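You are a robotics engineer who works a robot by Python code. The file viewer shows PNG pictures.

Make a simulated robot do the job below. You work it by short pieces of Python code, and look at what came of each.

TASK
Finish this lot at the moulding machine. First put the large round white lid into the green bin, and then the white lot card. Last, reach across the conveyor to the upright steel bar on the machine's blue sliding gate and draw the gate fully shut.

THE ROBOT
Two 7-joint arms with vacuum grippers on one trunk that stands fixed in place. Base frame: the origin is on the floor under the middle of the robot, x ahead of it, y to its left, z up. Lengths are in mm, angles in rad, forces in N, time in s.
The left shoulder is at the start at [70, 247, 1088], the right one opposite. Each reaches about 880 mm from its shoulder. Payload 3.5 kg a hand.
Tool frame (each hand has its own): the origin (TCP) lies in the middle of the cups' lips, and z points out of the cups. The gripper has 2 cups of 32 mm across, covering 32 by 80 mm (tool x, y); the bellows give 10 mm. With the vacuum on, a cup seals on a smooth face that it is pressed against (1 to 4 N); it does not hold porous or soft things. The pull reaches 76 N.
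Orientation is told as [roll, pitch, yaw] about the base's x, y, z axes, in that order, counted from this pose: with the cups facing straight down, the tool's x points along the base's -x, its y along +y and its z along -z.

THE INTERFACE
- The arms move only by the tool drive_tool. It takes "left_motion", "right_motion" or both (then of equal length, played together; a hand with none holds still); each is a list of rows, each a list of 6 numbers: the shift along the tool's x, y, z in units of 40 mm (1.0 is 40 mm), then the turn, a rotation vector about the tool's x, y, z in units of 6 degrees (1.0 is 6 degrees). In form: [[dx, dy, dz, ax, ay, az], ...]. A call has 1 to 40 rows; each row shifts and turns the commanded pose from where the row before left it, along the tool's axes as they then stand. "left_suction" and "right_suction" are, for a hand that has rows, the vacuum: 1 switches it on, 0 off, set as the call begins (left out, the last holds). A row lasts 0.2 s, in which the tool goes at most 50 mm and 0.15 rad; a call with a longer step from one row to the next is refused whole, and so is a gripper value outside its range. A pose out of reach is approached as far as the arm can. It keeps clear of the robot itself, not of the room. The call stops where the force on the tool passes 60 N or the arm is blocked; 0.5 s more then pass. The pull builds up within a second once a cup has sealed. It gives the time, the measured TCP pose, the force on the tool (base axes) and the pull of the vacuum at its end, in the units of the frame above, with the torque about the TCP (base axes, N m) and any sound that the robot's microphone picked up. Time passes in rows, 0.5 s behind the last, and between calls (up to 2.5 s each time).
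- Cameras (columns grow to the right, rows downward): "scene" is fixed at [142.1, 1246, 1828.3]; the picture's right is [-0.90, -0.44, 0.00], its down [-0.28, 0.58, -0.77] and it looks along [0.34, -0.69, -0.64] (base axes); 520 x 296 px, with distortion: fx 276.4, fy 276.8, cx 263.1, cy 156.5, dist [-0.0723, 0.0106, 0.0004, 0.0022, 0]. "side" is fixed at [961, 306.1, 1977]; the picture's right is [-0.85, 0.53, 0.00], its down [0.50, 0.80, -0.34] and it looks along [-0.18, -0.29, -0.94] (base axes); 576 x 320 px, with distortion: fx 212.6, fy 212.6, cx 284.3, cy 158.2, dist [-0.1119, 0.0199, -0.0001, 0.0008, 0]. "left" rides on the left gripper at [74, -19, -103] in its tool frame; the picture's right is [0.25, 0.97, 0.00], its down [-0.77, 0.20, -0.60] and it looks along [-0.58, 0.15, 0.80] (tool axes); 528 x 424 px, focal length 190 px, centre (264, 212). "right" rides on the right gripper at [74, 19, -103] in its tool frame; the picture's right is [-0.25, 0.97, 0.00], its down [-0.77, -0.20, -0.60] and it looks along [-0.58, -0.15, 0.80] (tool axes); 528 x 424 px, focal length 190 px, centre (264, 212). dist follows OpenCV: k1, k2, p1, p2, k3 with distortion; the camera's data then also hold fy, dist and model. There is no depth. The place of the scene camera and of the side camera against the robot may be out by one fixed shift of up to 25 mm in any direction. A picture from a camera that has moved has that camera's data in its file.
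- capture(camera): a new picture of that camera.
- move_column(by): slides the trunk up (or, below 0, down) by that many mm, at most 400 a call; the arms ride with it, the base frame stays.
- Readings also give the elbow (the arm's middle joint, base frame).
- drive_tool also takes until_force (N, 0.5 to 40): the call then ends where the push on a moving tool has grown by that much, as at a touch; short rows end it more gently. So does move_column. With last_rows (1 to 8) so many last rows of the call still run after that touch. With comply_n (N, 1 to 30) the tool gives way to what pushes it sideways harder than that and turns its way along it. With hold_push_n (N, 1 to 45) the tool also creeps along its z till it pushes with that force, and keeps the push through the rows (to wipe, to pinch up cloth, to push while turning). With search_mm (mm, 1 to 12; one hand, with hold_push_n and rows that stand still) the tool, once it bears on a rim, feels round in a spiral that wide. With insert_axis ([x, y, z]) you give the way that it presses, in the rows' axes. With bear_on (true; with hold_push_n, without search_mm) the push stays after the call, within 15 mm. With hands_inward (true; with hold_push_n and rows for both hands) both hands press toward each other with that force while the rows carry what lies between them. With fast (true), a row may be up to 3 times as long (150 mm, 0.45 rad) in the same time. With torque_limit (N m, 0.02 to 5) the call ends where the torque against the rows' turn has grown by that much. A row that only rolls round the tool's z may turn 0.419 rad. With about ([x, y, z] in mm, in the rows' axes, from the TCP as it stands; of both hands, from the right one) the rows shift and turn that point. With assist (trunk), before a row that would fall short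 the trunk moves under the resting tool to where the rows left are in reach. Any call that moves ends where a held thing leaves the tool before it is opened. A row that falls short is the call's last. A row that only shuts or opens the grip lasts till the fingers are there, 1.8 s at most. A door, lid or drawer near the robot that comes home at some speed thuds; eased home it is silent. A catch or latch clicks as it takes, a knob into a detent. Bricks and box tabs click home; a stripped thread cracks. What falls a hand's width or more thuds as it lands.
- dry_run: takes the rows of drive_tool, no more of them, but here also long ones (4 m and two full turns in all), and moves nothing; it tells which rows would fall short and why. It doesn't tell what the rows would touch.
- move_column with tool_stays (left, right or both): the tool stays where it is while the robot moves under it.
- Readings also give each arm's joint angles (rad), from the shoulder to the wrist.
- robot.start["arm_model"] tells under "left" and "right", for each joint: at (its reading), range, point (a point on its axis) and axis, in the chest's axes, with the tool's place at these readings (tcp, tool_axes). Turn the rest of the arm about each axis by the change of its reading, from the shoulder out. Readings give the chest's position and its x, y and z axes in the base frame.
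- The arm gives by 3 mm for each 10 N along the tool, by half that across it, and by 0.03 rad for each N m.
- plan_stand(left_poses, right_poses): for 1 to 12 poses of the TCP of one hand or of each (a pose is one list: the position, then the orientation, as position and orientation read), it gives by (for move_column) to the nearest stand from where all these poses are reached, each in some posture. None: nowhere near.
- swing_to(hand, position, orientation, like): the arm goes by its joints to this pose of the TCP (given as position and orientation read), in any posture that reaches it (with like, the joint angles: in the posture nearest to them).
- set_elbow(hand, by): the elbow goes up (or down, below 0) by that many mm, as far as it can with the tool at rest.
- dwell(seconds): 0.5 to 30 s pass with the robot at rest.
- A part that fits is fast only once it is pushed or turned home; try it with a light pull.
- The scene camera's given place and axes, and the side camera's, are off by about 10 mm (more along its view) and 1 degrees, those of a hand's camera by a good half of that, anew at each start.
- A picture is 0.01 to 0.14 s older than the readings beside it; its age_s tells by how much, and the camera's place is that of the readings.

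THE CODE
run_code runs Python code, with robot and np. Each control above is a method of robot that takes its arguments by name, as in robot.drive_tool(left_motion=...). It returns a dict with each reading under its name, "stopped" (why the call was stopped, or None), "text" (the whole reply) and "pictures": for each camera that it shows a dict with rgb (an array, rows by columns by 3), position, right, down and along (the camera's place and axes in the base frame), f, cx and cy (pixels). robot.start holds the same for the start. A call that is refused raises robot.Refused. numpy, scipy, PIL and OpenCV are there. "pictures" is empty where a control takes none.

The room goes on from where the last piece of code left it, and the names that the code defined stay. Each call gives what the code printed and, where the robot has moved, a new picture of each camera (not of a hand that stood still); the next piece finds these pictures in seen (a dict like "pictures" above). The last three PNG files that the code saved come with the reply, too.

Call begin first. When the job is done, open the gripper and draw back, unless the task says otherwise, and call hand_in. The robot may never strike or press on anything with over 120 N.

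Request:
begin()

```text
The code runs in /workdir/runs/start0.
time_s: 0.0
left_position: [355.6, 503.8, 1191.4]
left_orientation: [0.0, -0.001, 0.001]
left_contact_force: [-0.3, 0.3, -0.4]
left_moment: [0.0, 0.0, 0.01]
left_pull: 0.0
left_joint angles: [2.829, -0.068, -1.201, 1.703, -1.054, -1.206, -0.157]
left_elbow: [192.3, 251.6, 1426.4]
right_position: [451.3, 81.9, 1166.3]
right_orientation: [-0.001, -0.001, 0.002]
right_contact_force: [0.2, 1.1, -1.2]
right_moment: [-0.02, -0.05, -0.02]
right_pull: 0.0
right_joint angles: [2.651, -0.269, 1.023, 1.201, 1.204, -1.267, -0.168]
right_elbow: [242.2, -123.0, 1377.6]
trunk travel left (down, up): [-584.0, 256.0]
chest position: [-0.2, -0.7, 1088.8]
chest axes: [[1.0, 0.0, -0.0001], [0.0, 1.0, -0.0002], [0.0001, 0.0002, 1.0]]
at 0 s; pictures: scene, right, left, side
```

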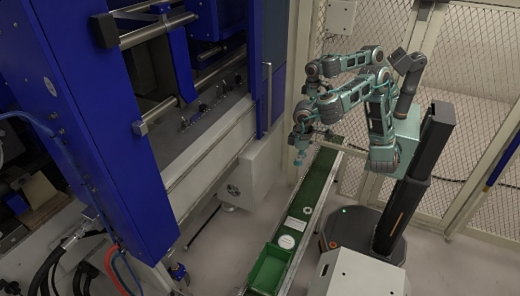

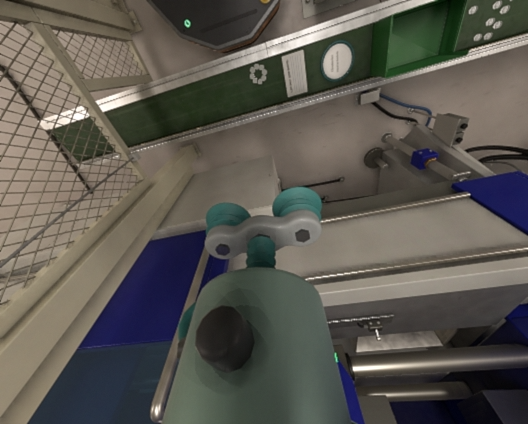

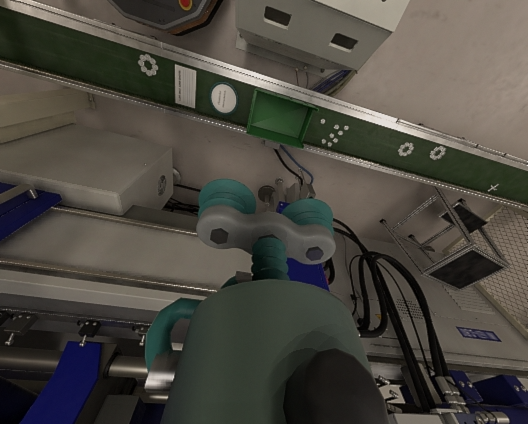

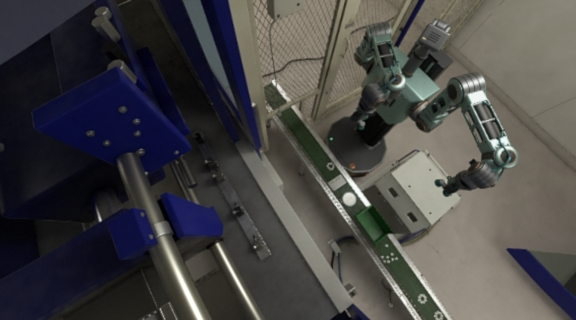

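```python
import cv2, json
from PIL import Image
print(robot.start.keys())
for k,p in robot.start['pictures'].items():
    print(k,{a:(b if a!='rgb' else b.shape) for a,b in p.items()})
print(robot.start['arm_model'])
def save(p,name,s=3,crop=None):
    im=p['rgb']
    if crop: im=im[crop[1]:crop[3],crop[0]:crop[2]]
    Image.fromarray(cv2.resize(np.ascontiguousarray(im),None,fx=s,fy=s,interpolation=cv2.INTER_CUBIC)).save(name)
P0=robot.start['pictures']
save(P0['scene'],'a.png');save(P0['side'],'b.png');save(P0['right'],'c.png')
```

```text
dict_keys(['stopped', 'text', 'time_s', 'left_position', 'left_orientation', 'left_contact_force', 'left_moment', 'left_pull', 'left_joint angles', 'left_elbow', 'right_position', 'right_orientation', 'right_contact_force', 'right_moment', 'right_pull', 'right_joint angles', 'right_elbow', 'trunk travel left (down, up)', 'chest position', 'chest axes', 'pictures', 'arm_model'])
scene {'position': array([ 142.1, 1246. , 1828.3]), 'right': array([-0.8993, -0.4373,  0.    ]), 'down': array([-0.2801,  0.5761, -0.7679]), 'along': array([ 0.3358, -0.6906, -0.6405]), 'f': 276.4, 'cx': 263.1, 'cy': 156.5, 'fy': 276.8, 'dist': array([-0.0723,  0.0106,  0.0004,  0.0022,  0.    ]), 'model': 'radial', 'age_s': 0.044, 'rgb': (296, 520, 3)}
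right {'position': array([ 377.4,  100.8, 1269.7]), 'right': array([ 2.534e-01,  9.674e-01, -4.000e-04]), 'down': array([ 0.7712, -0.2018,  0.6037]), 'along': array([ 0.5838, -0.1533, -0.7972]), 'f': 190.3, 'cx': 264.0, 'cy': 212.0, 'age_s': 0.039, 'rgb': (424, 528, 3)}
left {'position': array([ 280.9,  483.4, 1295.7]), 'right': array([-2.540e-01,  9.672e-01,  5.000e-04]), 'down': array([0.7704, 0.202 , 0.6047]), 'along': array([ 0.5848,  0.154 , -0.7964]), 'f': 190.3, 'cx': 264.0, 'cy': 212.0, 'age_s': 0.034, 'rgb': (424, 528, 3)}
side {'position': array([ 961. ,  306.1, 1977. ]), 'right': array([-0.8467,  0.5321,  0.    ]), 'down': array([ 0.5001,  0.7957, -0.3418]), 'along': array([-0.1818, -0.2894, -0.9398]), 'f': 212.6, 'cx': 284.3, 'cy': 158.2, 'fy': 212.6, 'dist': array([-1.119e-01,  1.990e-02, -1.000e-04,  8.000e-04,  0.000e+00]), 'model': 'radial', 'age_s': 0.025, 'rgb': (320, 576, 3)}
{'left': {'at': [2.8297, -0.06842, -1.20131, 1.70379, -1.0547, -1.20672, -0.15708], 'range': [[-1.15192, 2.96706], [-0.40143, 2.56563], [-2.56563, 2.56563], [0.03491, 2.51327], [-1.46608, 1.46608], [-2.00713, 2.00713], [-3.00197, 3.00197]], 'point': [[69.9, 174.0, 0.1], [69.9, 246.5, 0.1], [102.7, 239.2, 101.9], [190.5, 250.9, 337.8], [283.2, 491.1, 321.9], [354.9, 502.5, 294.2], [354.9, 502.5, 239.2]], 'axis': [[0.0, -1.0, -0.0002], [-0.9518, -0.0001, 0.3068], [-0.3061, 0.0685, -0.9495], [-0.88, 0.3602, 0.3097], [0.3516, 0.0555, 0.9345], [0.1564, -0.9877, -0.0002], [-0.0002, -0.0002, 1.0]], 'slides': [False, False, False, False, False, False, False], 'tcp': [355.0, 502.5, 104.2], 'tool_axes': [[-1.0, 0.0, -0.0002], [0.0, 1.0, 0.0002], [0.0002, 0.0002, -1.0]]}, 'right': {'at': [2.65185, -0.26861, 1.02346, 1.20114, 1.20428, -1.26693, -0.16738], 'range': [[-1.15192, 2.96706], [-0.40143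, 2.56563], [-2.56563, 2.56563], [0.03491, 2.51327], [-1.46608, 1.46608], [-2.00713, 2.00713], [-3.00197, 3.00197]], 'point': [[69.9, -174.4, 0.0], [69.9, -246.9, 0.0], [118.5, -218.5, 91.2], [242.8, -126.6, 290.2], [378.2, 93.0, 292.4], [451.2, 80.6, 269.1], [451.2, 80.7, 214.1]], 'axis': [[0.0, -1.0, -0.0002], [0.8825, 0.0001, -0.4703], [0.4534, 0.2652, 0.8509], [-0.8185, 0.5017, 0.2798], [-0.2954, 0.0502, -0.954], [-0.1666, -0.986, -0.0003], [-0.0004, 0.0003, -1.0]], 'slides': [False, False, False, False, False, False, False], 'tcp': [451.2, 80.7, 79.1], 'tool_axes': [[-1.0, 0.0, 0.0004], [0.0, 1.0, 0.0003], [-0.0004, 0.0003, -1.0]]}}
at 0 s; pictures: a.png, b.png, c.png
```

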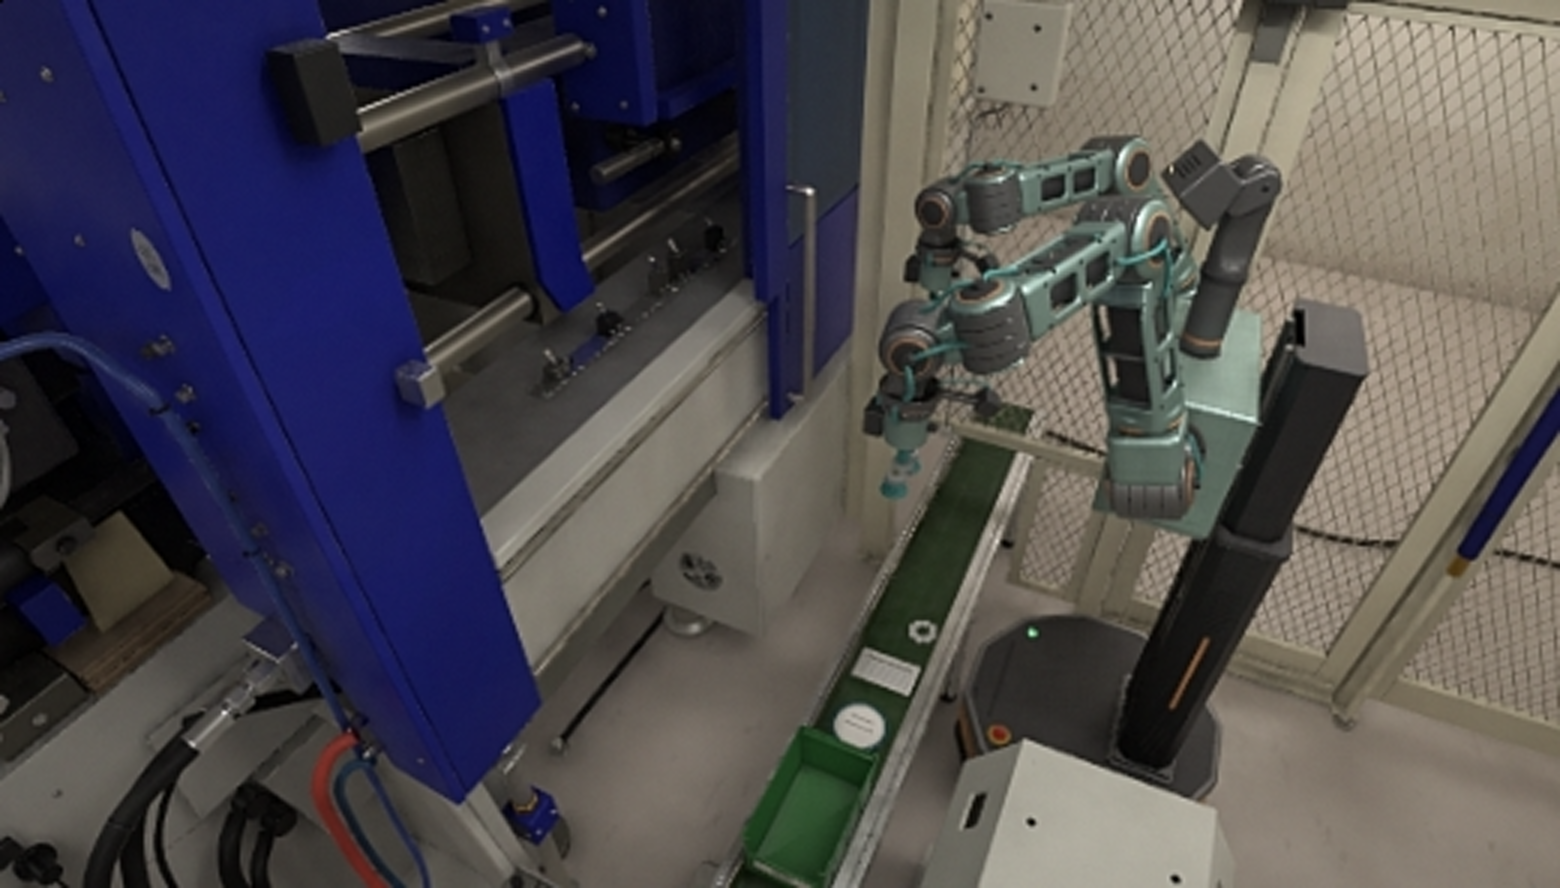

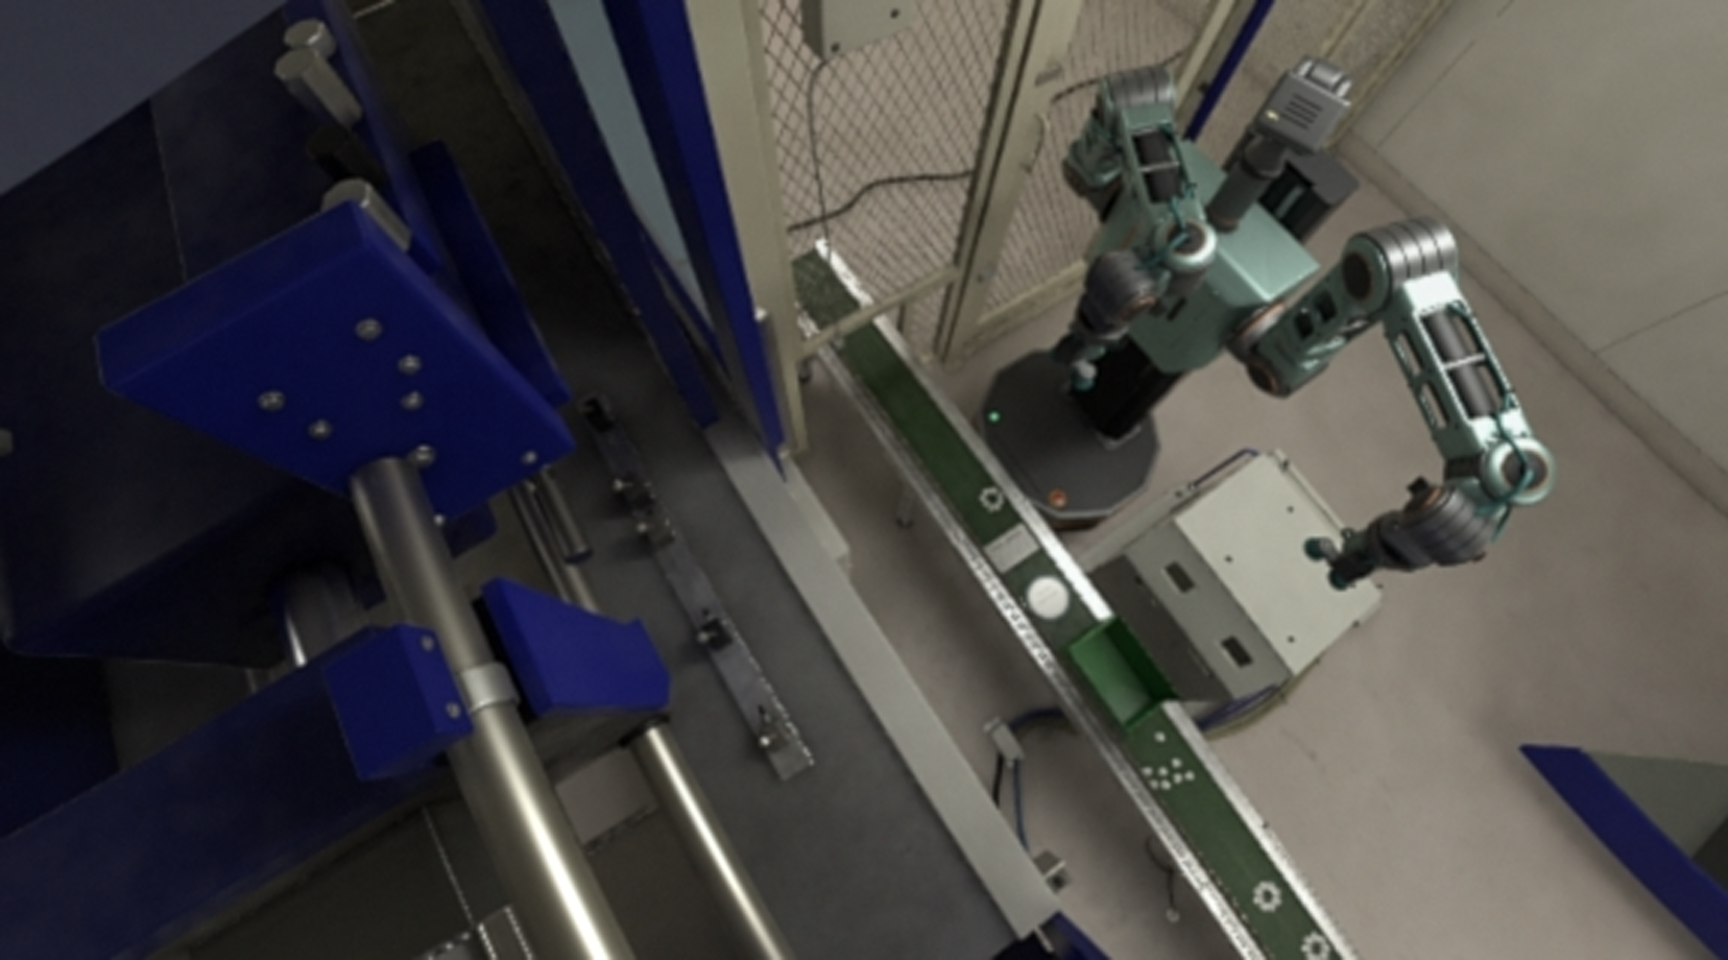

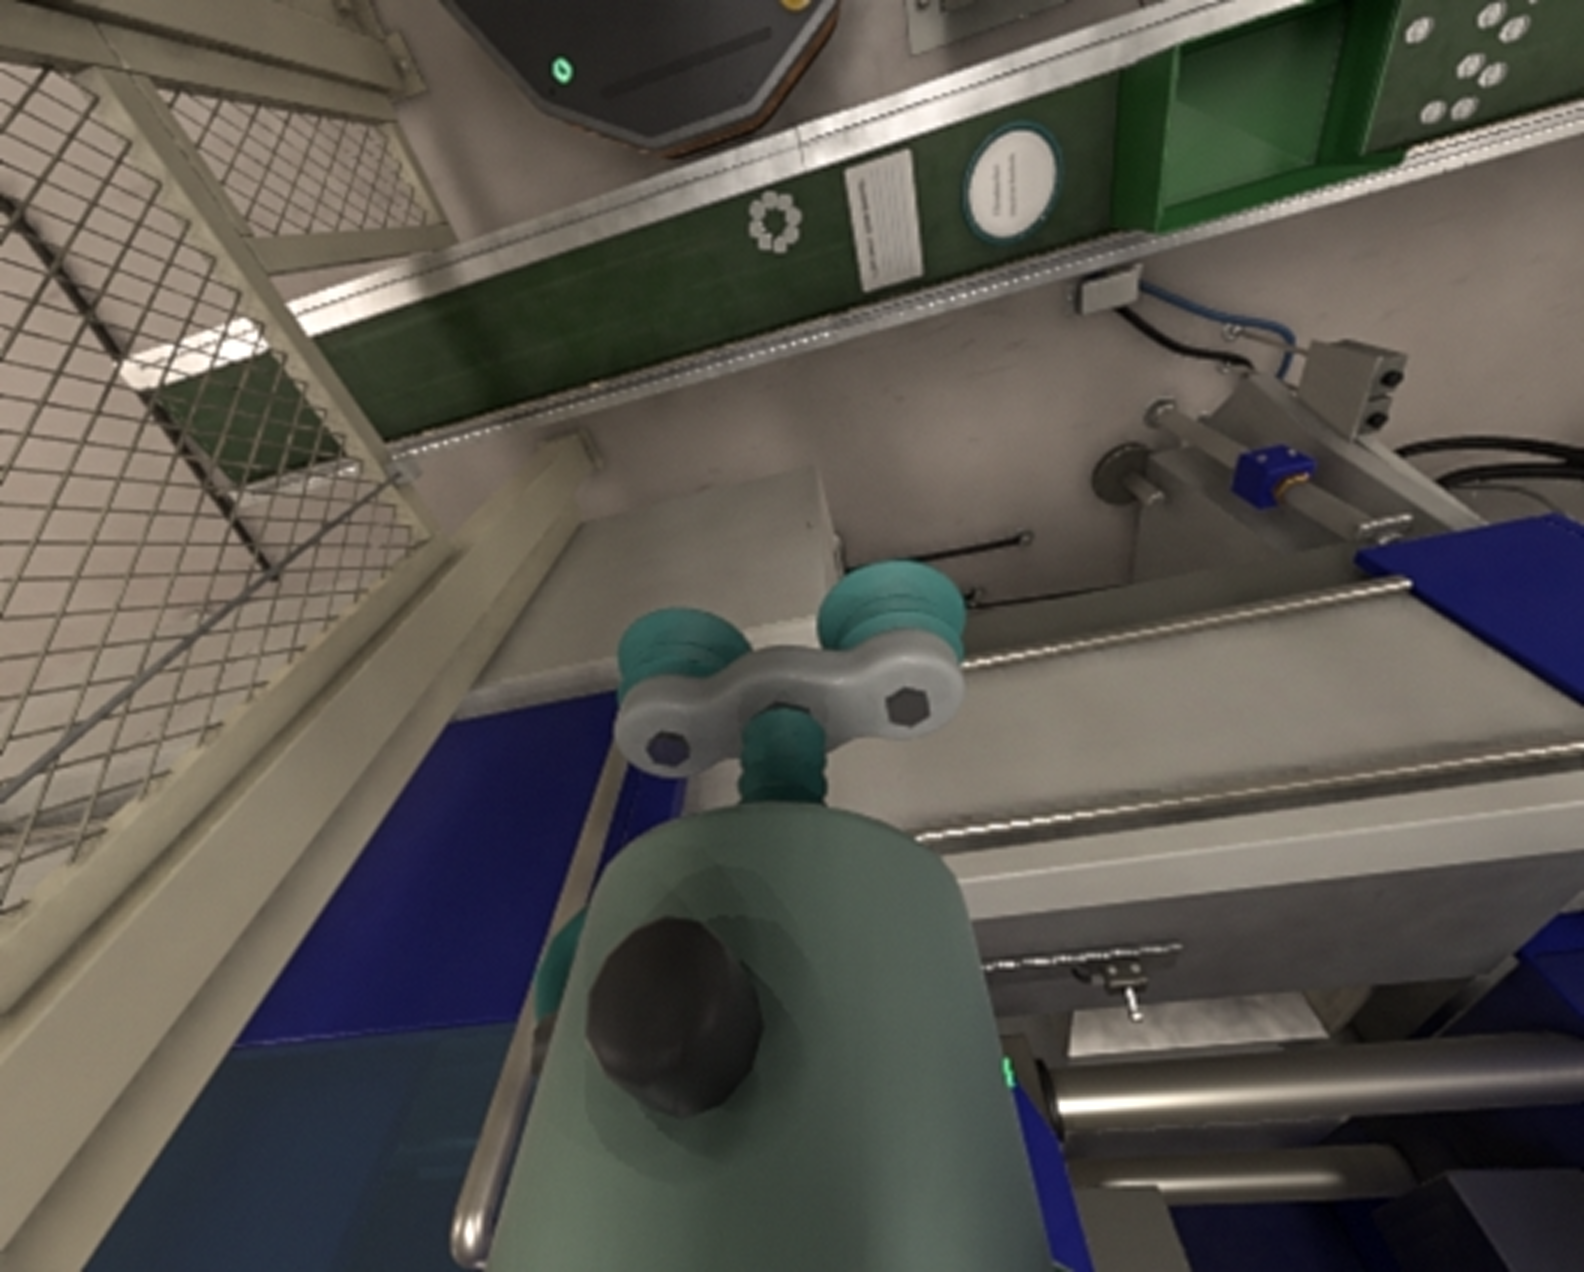

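```python
def ray(p,u,v):
    fx=p['f'];fy=p.get('fy',fx)
    if 'dist' in p and p['dist'] is not None:
        K=np.array([[fx,0,p['cx']],[0,fy,p['cy']],[0,0,1.]])
        x,y=cv2.undistortPointsIter(np.array([[[u,v]]],float),K,np.array(p['dist'],float),None,None,(3,50,1e-9))[0,0]
    else:
        x=(u-p['cx'])/fx;y=(v-p['cy'])/fy
    d=x*np.array(p['right'])+y*np.array(p['down'])+np.array(p['along'])
    return np.array(p['position'],float),d/np.linalg.norm(d)
def proj(p,X):
    d=np.array(X,float)-p['position']
    c=np.array([d@p['right'],d@p['down'],d@p['along']])
    fx=p['f'];fy=p.get('fy',fx)
    K=np.array([[fx,0,p['cx']],[0,fy,p['cy']],[0,0,1.]])
    dist=np.array(p['dist'],float) if p.get('dist') is not None else np.zeros(5)
    return cv2.projectPoints(c[None],np.zeros(3),np.zeros(3),K,dist)[0][0,0]
def tri(obs):
    A=np.zeros((3,3));b=np.zeros(3);R=[]
    for p,u,v in obs:
        o,d=ray(p,u,v);M=np.eye(3)-np.outer(d,d);A+=M;b+=M@o;R.append((o,M))
    X=np.linalg.solve(A,b)
    return X.round(1),[round(float(np.linalg.norm(M@(X-o))),1) for o,M in R]
def onplane(p,u,v,ax,val):
    o,d=ray(p,u,v);return (o+d*(val-o[ax])/d[ax]).round(1)
S,Sd,L,R=P0['scene'],P0['side'],P0['left'],P0['right']
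print('lid',tri([(S,286.3,241.3),(Sd,349,198.7),(L,223.5,98),(R,337.3,60.5)]), tri([(L,223.5,98),(R,337.3,60.5)]))
print('card',tri([(S,295.3,223.5),(Sd,337,182.5),(L,185,86),(R,294.5,73.5)]),tri([(L,185,86),(R,294.5,73.5)]))
print('ring',tri([(S,307,210),(Sd,330,166),(L,148,64),(R,258,73.5)]),tri([(L,148,64),(R,258,73.5)]))
print('bar top',tri([(S,269.5,63.5),(Sd,254,104.5),(R,156,414)]))
save(L,'a.png');save(S,'b.png',6,(200,20,340,180));save(Sd,'c.png',6,(200,40,420,260))
```

```text
lid (array([420.9, 353.4, 408.1]), [3.3, 2.8, 4.8, 3.9]) (array([418.8, 353.2, 417.8]), [3.6, 3.6])
card (array([420.2, 202.6, 398.8]), [4.4, 0.9, 6.5, 3.3]) (array([417.5, 202.9, 412.8]), [3.8, 3.8])
ring (array([387. ,  69.6, 400.7]), [6.1, 3.8, 8.3, 5.3]) (array([382.8,  74.3, 419. ]), [4.8, 4.8])
bar top (array([ 797.3, -200.4, 1217.1]), [6.3, 3.3, 3.7])
at 0 s; pictures: a.png, b.png, c.png
```

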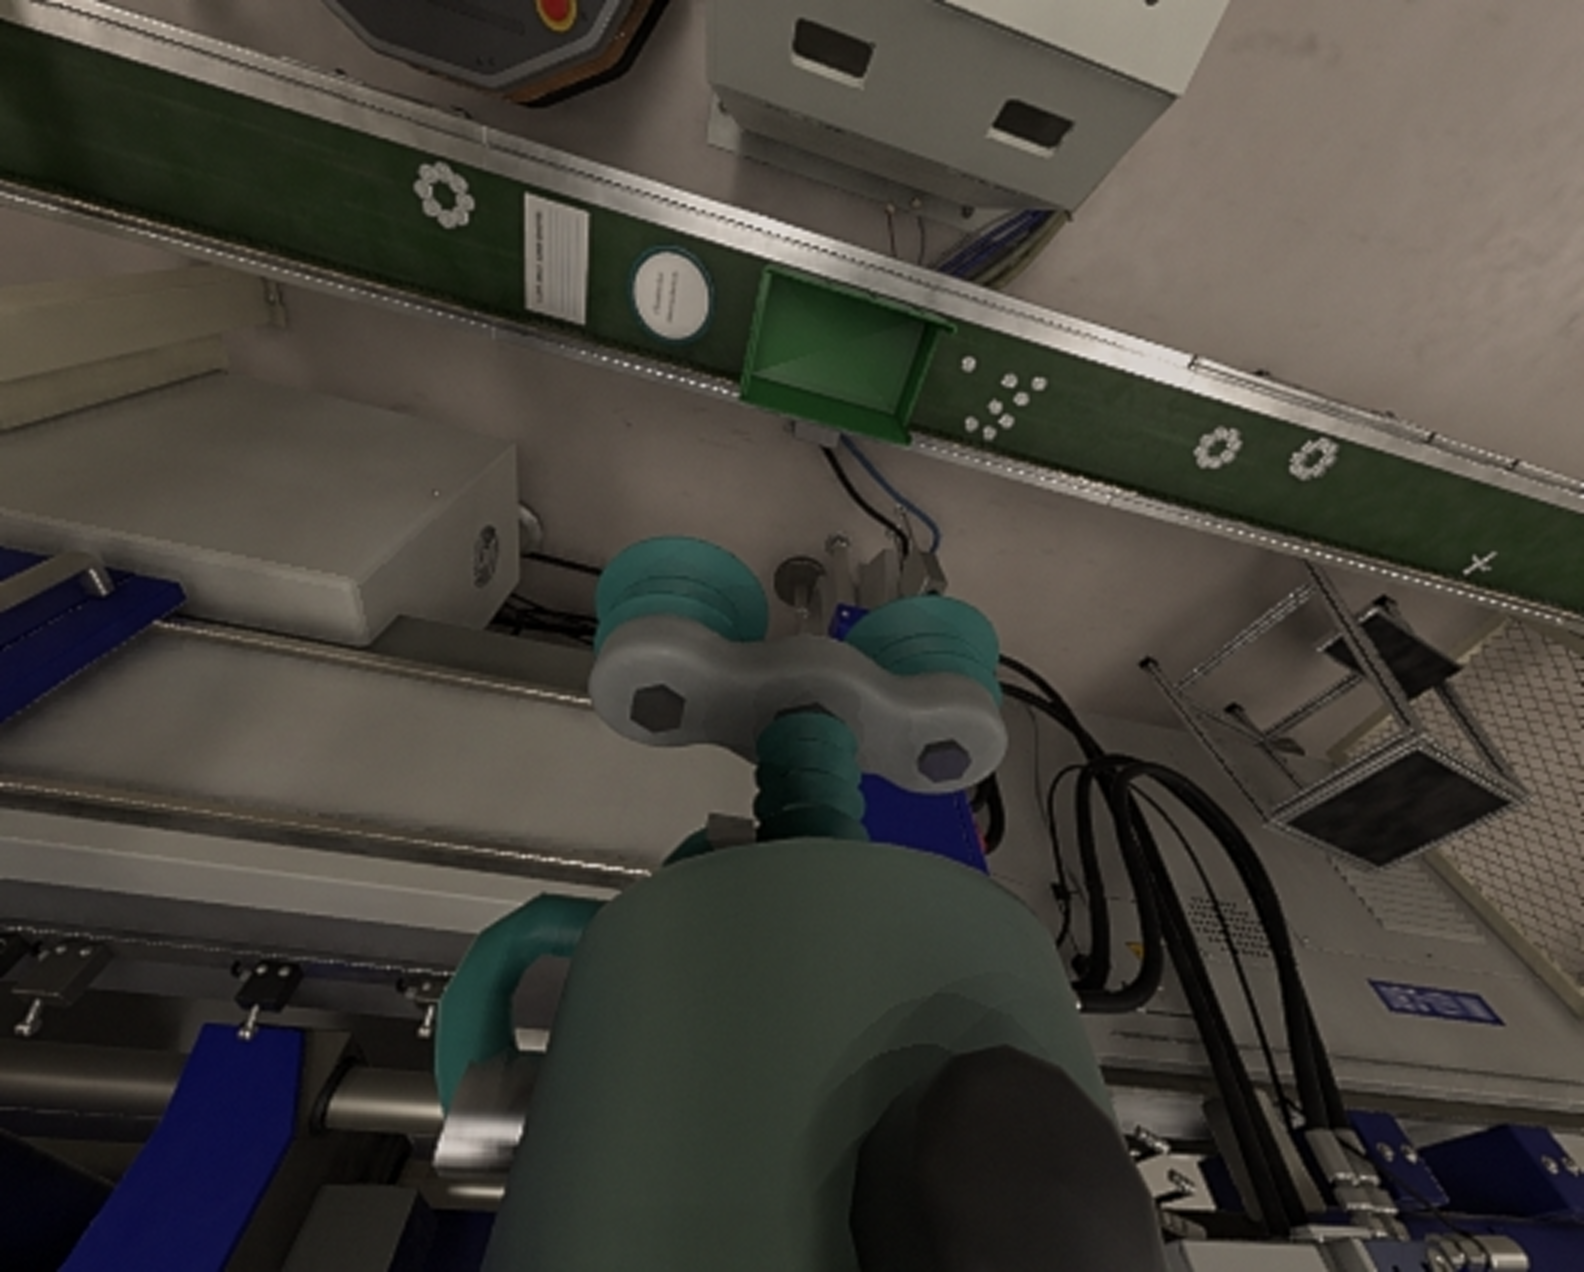

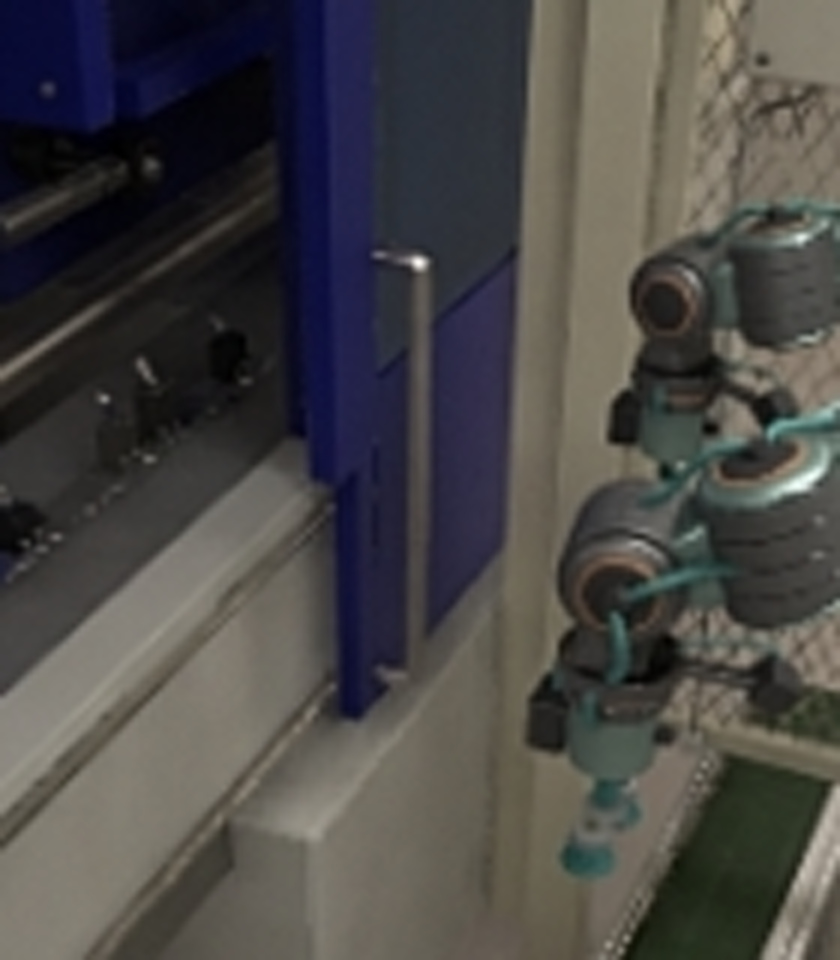

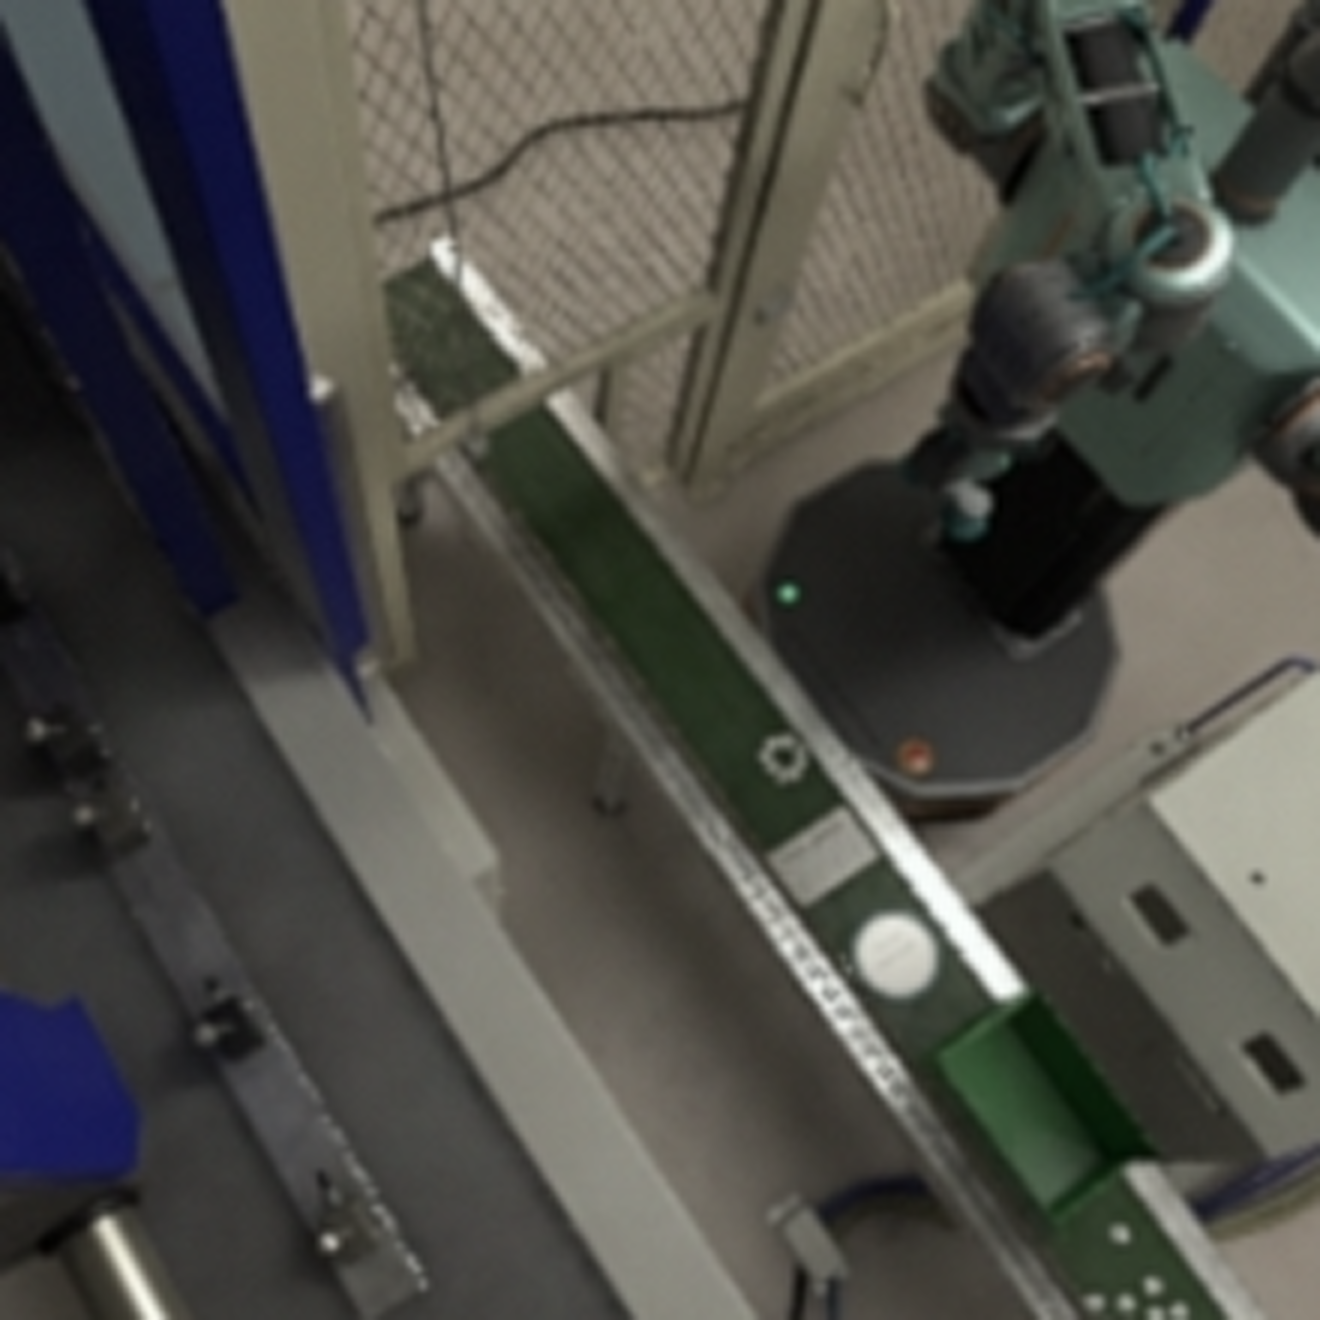

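```python
# bin rim corners
print('bin -y,-x',tri([(L,766/3,267/3),(Sd,200+1030/6,40+995/6),(S,880/3,760/3)]))
print('bin -y,+x',tri([(L,741/3,400/3),(Sd,200+935/6,40+1050/6),(S,802/3,728/3),(R,1157/3,232/3)]))
print('bin +y,-x',tri([(L,957/3,325/3),(Sd,200+1158/6,40+1155/6)]))
print('bin +y,+x',tri([(L,910/3,442/3),(Sd,200+1060/6,40+1222/6),(R,1405/3,160/3)]))
# cabinet
print('cab top -y,+x',tri([(S,1024/3,740/3),(Sd,1175/3,518/3)]))
print('cab top +y,+x',tri([(L,1178/3,95/3),(Sd,1292/3,675/3)]))
print('cab top -y,-x',tri([(S,1215/3,810/3),(Sd,1272/3,455/3)]))
print('bar bottom',tri([(S,200+415/6,20+678/6),(L,78/3,562/3)]))
print('gate corner bottom',tri([(S,200+350/6,20+716/6),(L,183/3,598/3)]))
print('fixed panel bottom',tri([(S,540/3,705/3),(R,1357/3,555/3),(L,838/3,607/3)]))
print('fixed panel bottom2',tri([(S,460/3,803/3),(R,1557/3,515/3)]))
print('stop',tri([(S,420/3,383/3),(L,730/3,827/3),(Sd,1048/3,866/3)]))
for z in [410]:
    print(robot.plan_stand(left_poses=[[420,353,z,0,0,0],[420,203,z,0,0,0],[420,570,z,0,0,0],[420,570,z+250,0,0,0],[420,203,z+250,0,0,0]]))
```

```text
bin -y,-x (array([345.8, 471.6, 505.5]), [2.0, 5.1, 4.3])
bin -y,+x (array([493.4, 470.4, 518.9]), [2.4, 10.9, 6.9, 7.0])
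bin +y,-x (array([344. , 700.5, 522.5]), [4.9, 4.9])
bin +y,+x (array([490.2, 690.7, 540.4]), [9.4, 7.8, 6.5])
cab top -y,+x (array([119.1, 370.9, 585.4]), [5.4, 5.4])
cab top +y,+x (array([117.7, 798.6, 583.1]), [5.4, 5.4])
cab top -y,-x (array([-185.7,  384.6,  609. ]), [4.3, 4.3])
bar bottom (array([ 806.1, -220.5,  714. ]), [9.5, 9.5])
gate corner bottom (array([ 861.6, -157.4,  682. ]), [8.9, 8.9])
fixed panel bottom (array([841.3, 690.7, 608.3]), [44.9, 61.2, 104.8])
fixed panel bottom2 (array([882.4, 901.8, 640.2]), [9.2, 9.2])
stop (array([ 888.7,  598.1, 1076.7]), [175.6, 168.1, 32.3])
{'stopped': None, 'text': 'by: -200.0', 'by': -200.0, 'pictures': {}}
at 0 s; pictures: scene, side
```

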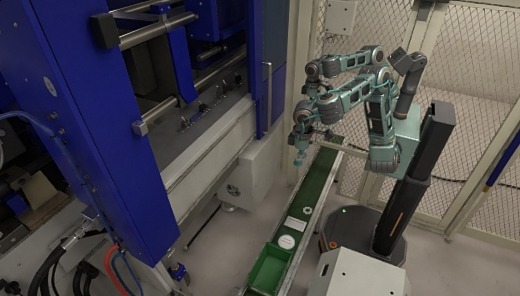

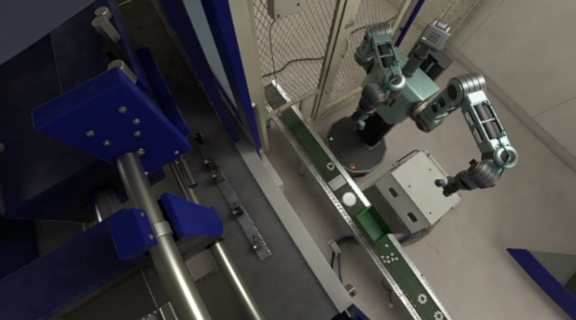

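```python
from scipy.spatial.transform import Rotation as Rot
R0=np.diag([-1.,1,-1])
def o2R(o): return Rot.from_euler('xyz',o).as_matrix()@R0
def R2o(R): return Rot.from_matrix(R@R0.T).as_euler('xyz')
st={k:v for k,v in robot.start.items() if k!='pictures'}
def upd(r):
    for k,v in r.items():
        if k!='pictures': st[k]=v
    return r
def pose(h): return np.array(st[h+'_position'],float),o2R(st[h+'_orientation'])
def mkrows(p0,Ra,p1,Rb,step=30,astep=0.1,n=None):
    p1=np.array(p1,float)
    rv=Rot.from_matrix(Ra.T@Rb).as_rotvec()
    if n is None: n=int(max(1,np.ceil(np.linalg.norm(p1-p0)/step),np.ceil(np.linalg.norm(rv)/astep)))
    rows=[];Rc=Ra.copy()
    for i in range(n):
        d=Rc.T@(p1-p0)/n
        rows.append(list(d/40)+list(rv/n/np.radians(6)))
        Rc=Rc@Rot.from_rotvec(rv/n).as_matrix()
    return [[float(x) for x in r] for r in rows]
def rows_to(h,p,o=None,**k):
    p0,Ra=pose(h)
    Rb=Ra if o is None else (o2R(o) if np.ndim(o)==1 else o)
    return mkrows(p0,Ra,p,Rb,**k)
def show(r,h=None):
    print('t',r.get('time_s'),'stopped',r['stopped'])
    for hh in ([h] if h else ['left','right']):
        print(hh,*[f"{k}={r.get(hh+'_'+k)}" for k in ['position','orientation','contact_force','moment','pull','elbow','joint angles']])
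    ex=[l for l in r['text'].split('\n') if not l.startswith(('left_','right_','time_s','chest axes'))]
    print(ex)
def go(h,p,o=None,step=30,astep=0.1,n=None,quiet=False,**k):
    rows=rows_to(h,p,o,step=step,astep=astep,n=n)
    r=upd(robot.drive_tool(**{h+'_motion':rows},**k))
    if not quiet: show(r,h)
    return r
def dry(h,p,o=None,**k):
    print(robot.dry_run(**{h+'_motion':rows_to(h,p,o,**k)})['text'])
dry('right',[400,-200,1166],[0,0,0])
dry('left',[420,353,900],[0,0,0])
```

```text
every row is in reach
every row is in reach
at 0 s; pictures: scene, side
```

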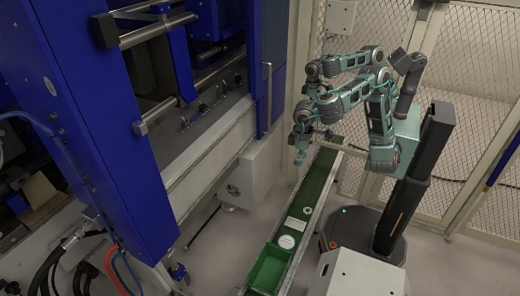

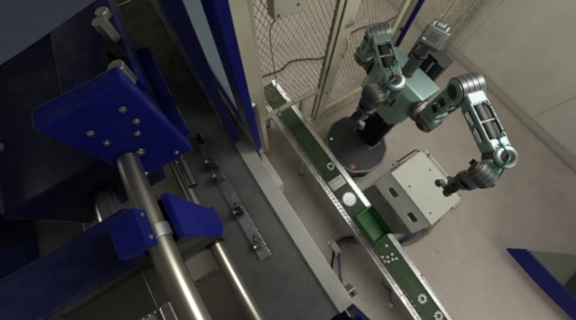

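```python
print('post foot',onplane(R,590/3,450/3,2,0),onplane(S,872/3,558/3,2,0))
print('post2 foot',onplane(R,405/3,70/3,2,0),onplane(Sd,945/3,365/3,2,0))
print('crossbar',tri([(R,400/3,470/3),(Sd,200+405/6,40+462/6)]))
go('right',[430,-100,1166],[0,0,0])
go('left',[420,353,1000],[0,0,0])
```

```text
post foot [ 687.7 -448.4    0. ] [ 689.2 -456.7    0. ]
post2 foot [  56.6 -453.3    0. ] [  83.1 -478.7    0. ]
crossbar (array([ 558.2, -617.7,  335.8]), [8.8, 8.8])
t 2.6 stopped None
right position=[429.7, -99.9, 1167.0] orientation=[-0.001, -0.001, 0.002] contact_force=[-0.5, -0.1, 0.0] moment=[0.01, 0.0, 0.02] pull=0.1 elbow=[221.2, -302.2, 1409.2] joint angles=[2.749, 0.229, 1.014, 1.726, 1.208, -1.086, -0.204]
["right joints allow a turn about the tool's z of: [3.316, -2.967]", 'trunk travel left (down, up): [-584.0, 256.0]', 'chest position: [-0.2, -0.6, 1088.6]']
t 5.3 stopped None
left position=[419.0, 350.5, 1000.8] orientation=[0.002, 0.001, 0.001] contact_force=[0.4, 0.4, 0.4] moment=[0.02, -0.02, 0.01] pull=0.0 elbow=[246.2, 165.3, 1389.5] joint angles=[2.67, -0.291, -0.73, 2.157, -0.677, -0.668, -0.145]
["left joints allow a turn about the tool's z of: [0.175, -3.316]", 'trunk travel left (down, up): [-584.0, 256.0]', 'chest position: [-0.1, -0.2, 1089.2]']
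at 5 s; pictures: scene, right, left, side
```

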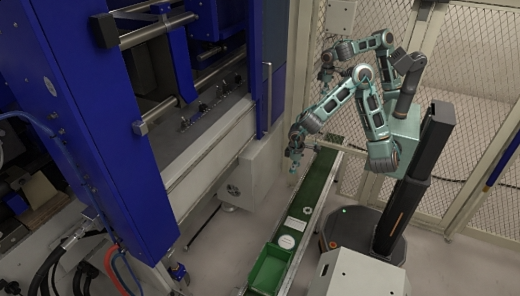

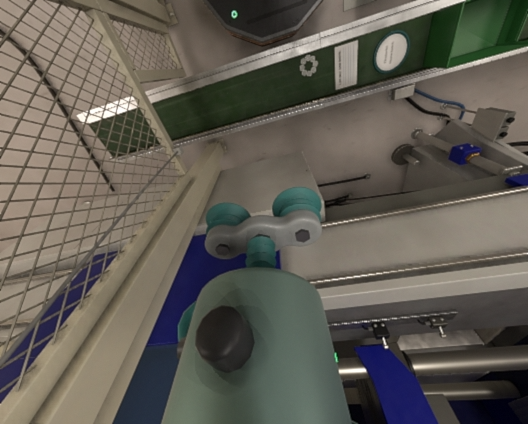

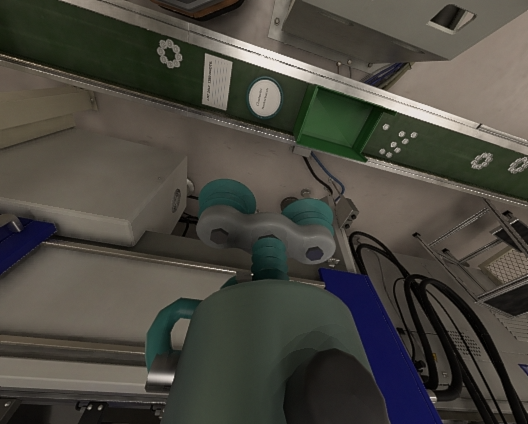

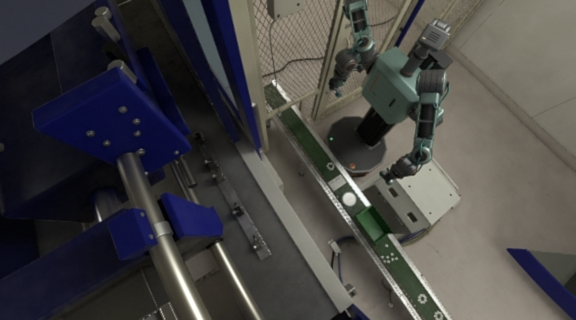

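```python
P1=dict(seen)
r=upd(robot.move_column(by=-250));show(r)
dry('left',[420,353,600],[0,0,0])
```

```text
t 8.9 stopped None
left position=[419.3, 351.2, 750.3] orientation=[0.0, -0.001, 0.001] contact_force=[-0.1, 0.4, -0.4] moment=[-0.01, 0.01, -0.01] pull=0.1 elbow=[248.3, 166.4, 1139.9] joint angles=[2.676, -0.286, -0.723, 2.157, -0.668, -0.668, -0.147]
right position=[429.1, -101.3, 918.0] orientation=[-0.001, -0.001, 0.002] contact_force=[0.0, -0.3, 0.0] moment=[-0.01, -0.02, 0.0] pull=0.1 elbow=[221.2, -304.4, 1161.9] joint angles=[2.749, 0.23, 1.012, 1.731, 1.203, -1.084, -0.199]
['trunk travel left (down, up): [-334.0, 506.0]', 'chest position: [-0.3, -0.5, 840.5]']
every row is in reach
at 9 s; pictures: scene, right, left, side
```

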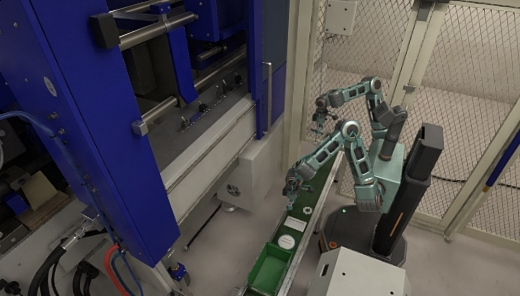

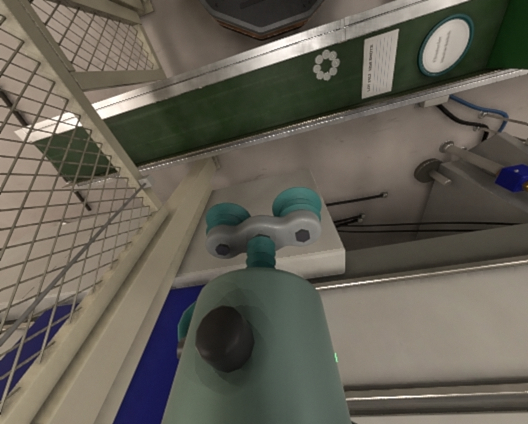

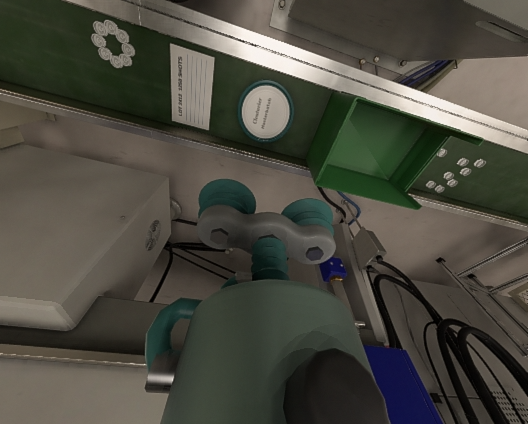

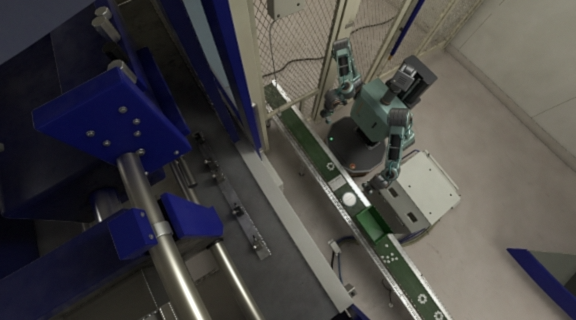

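```python
P2=dict(seen)
r=go('left',[400,500,640],[0,0,0]);A=robot.capture(camera='left')['pictures']['left']
r=go('left',[400,280,600],[0,0,0]);B=robot.capture(camera='left')['pictures']['left']
save(A,'a.png',3,(0,0,528,300));save(B,'b.png',3,(0,0,528,300));save(P2['left'],'c.png',3,(0,0,528,300))
```

```text
t 10.8 stopped None
left position=[399.2, 501.3, 640.1] orientation=[-0.002, -0.001, 0.001] contact_force=[0.8, -0.3, 0.3] moment=[-0.01, -0.01, 0.02] pull=0.2 elbow=[327.8, 306.5, 1079.5] joint angles=[2.375, 0.096, -0.888, 2.023, -0.581, -0.447, -0.487]
["left joints allow a turn about the tool's z of: [2.618, -3.665]", 'trunk travel left (down, up): [-334.0, 506.0]', 'chest position: [-0.5, -0.5, 840.5]']
t 12.8 stopped None
left position=[398.9, 278.2, 598.3] orientation=[0.002, -0.001, 0.001] contact_force=[-0.8, -0.2, 0.3] moment=[0.0, -0.02, -0.02] pull=0.1 elbow=[310.9, 192.6, 1097.4] joint angles=[2.473, -0.175, -0.284, 2.316, -0.314, -0.192, -0.061]
["left joints allow a turn about the tool's z of: [2.793, -2.967]", 'trunk travel left (down, up): [-334.0, 506.0]', 'chest position: [1.7, -0.2, 836.7]']
at 13 s; pictures: scene, left, side, a.png, b.png, c.png
```

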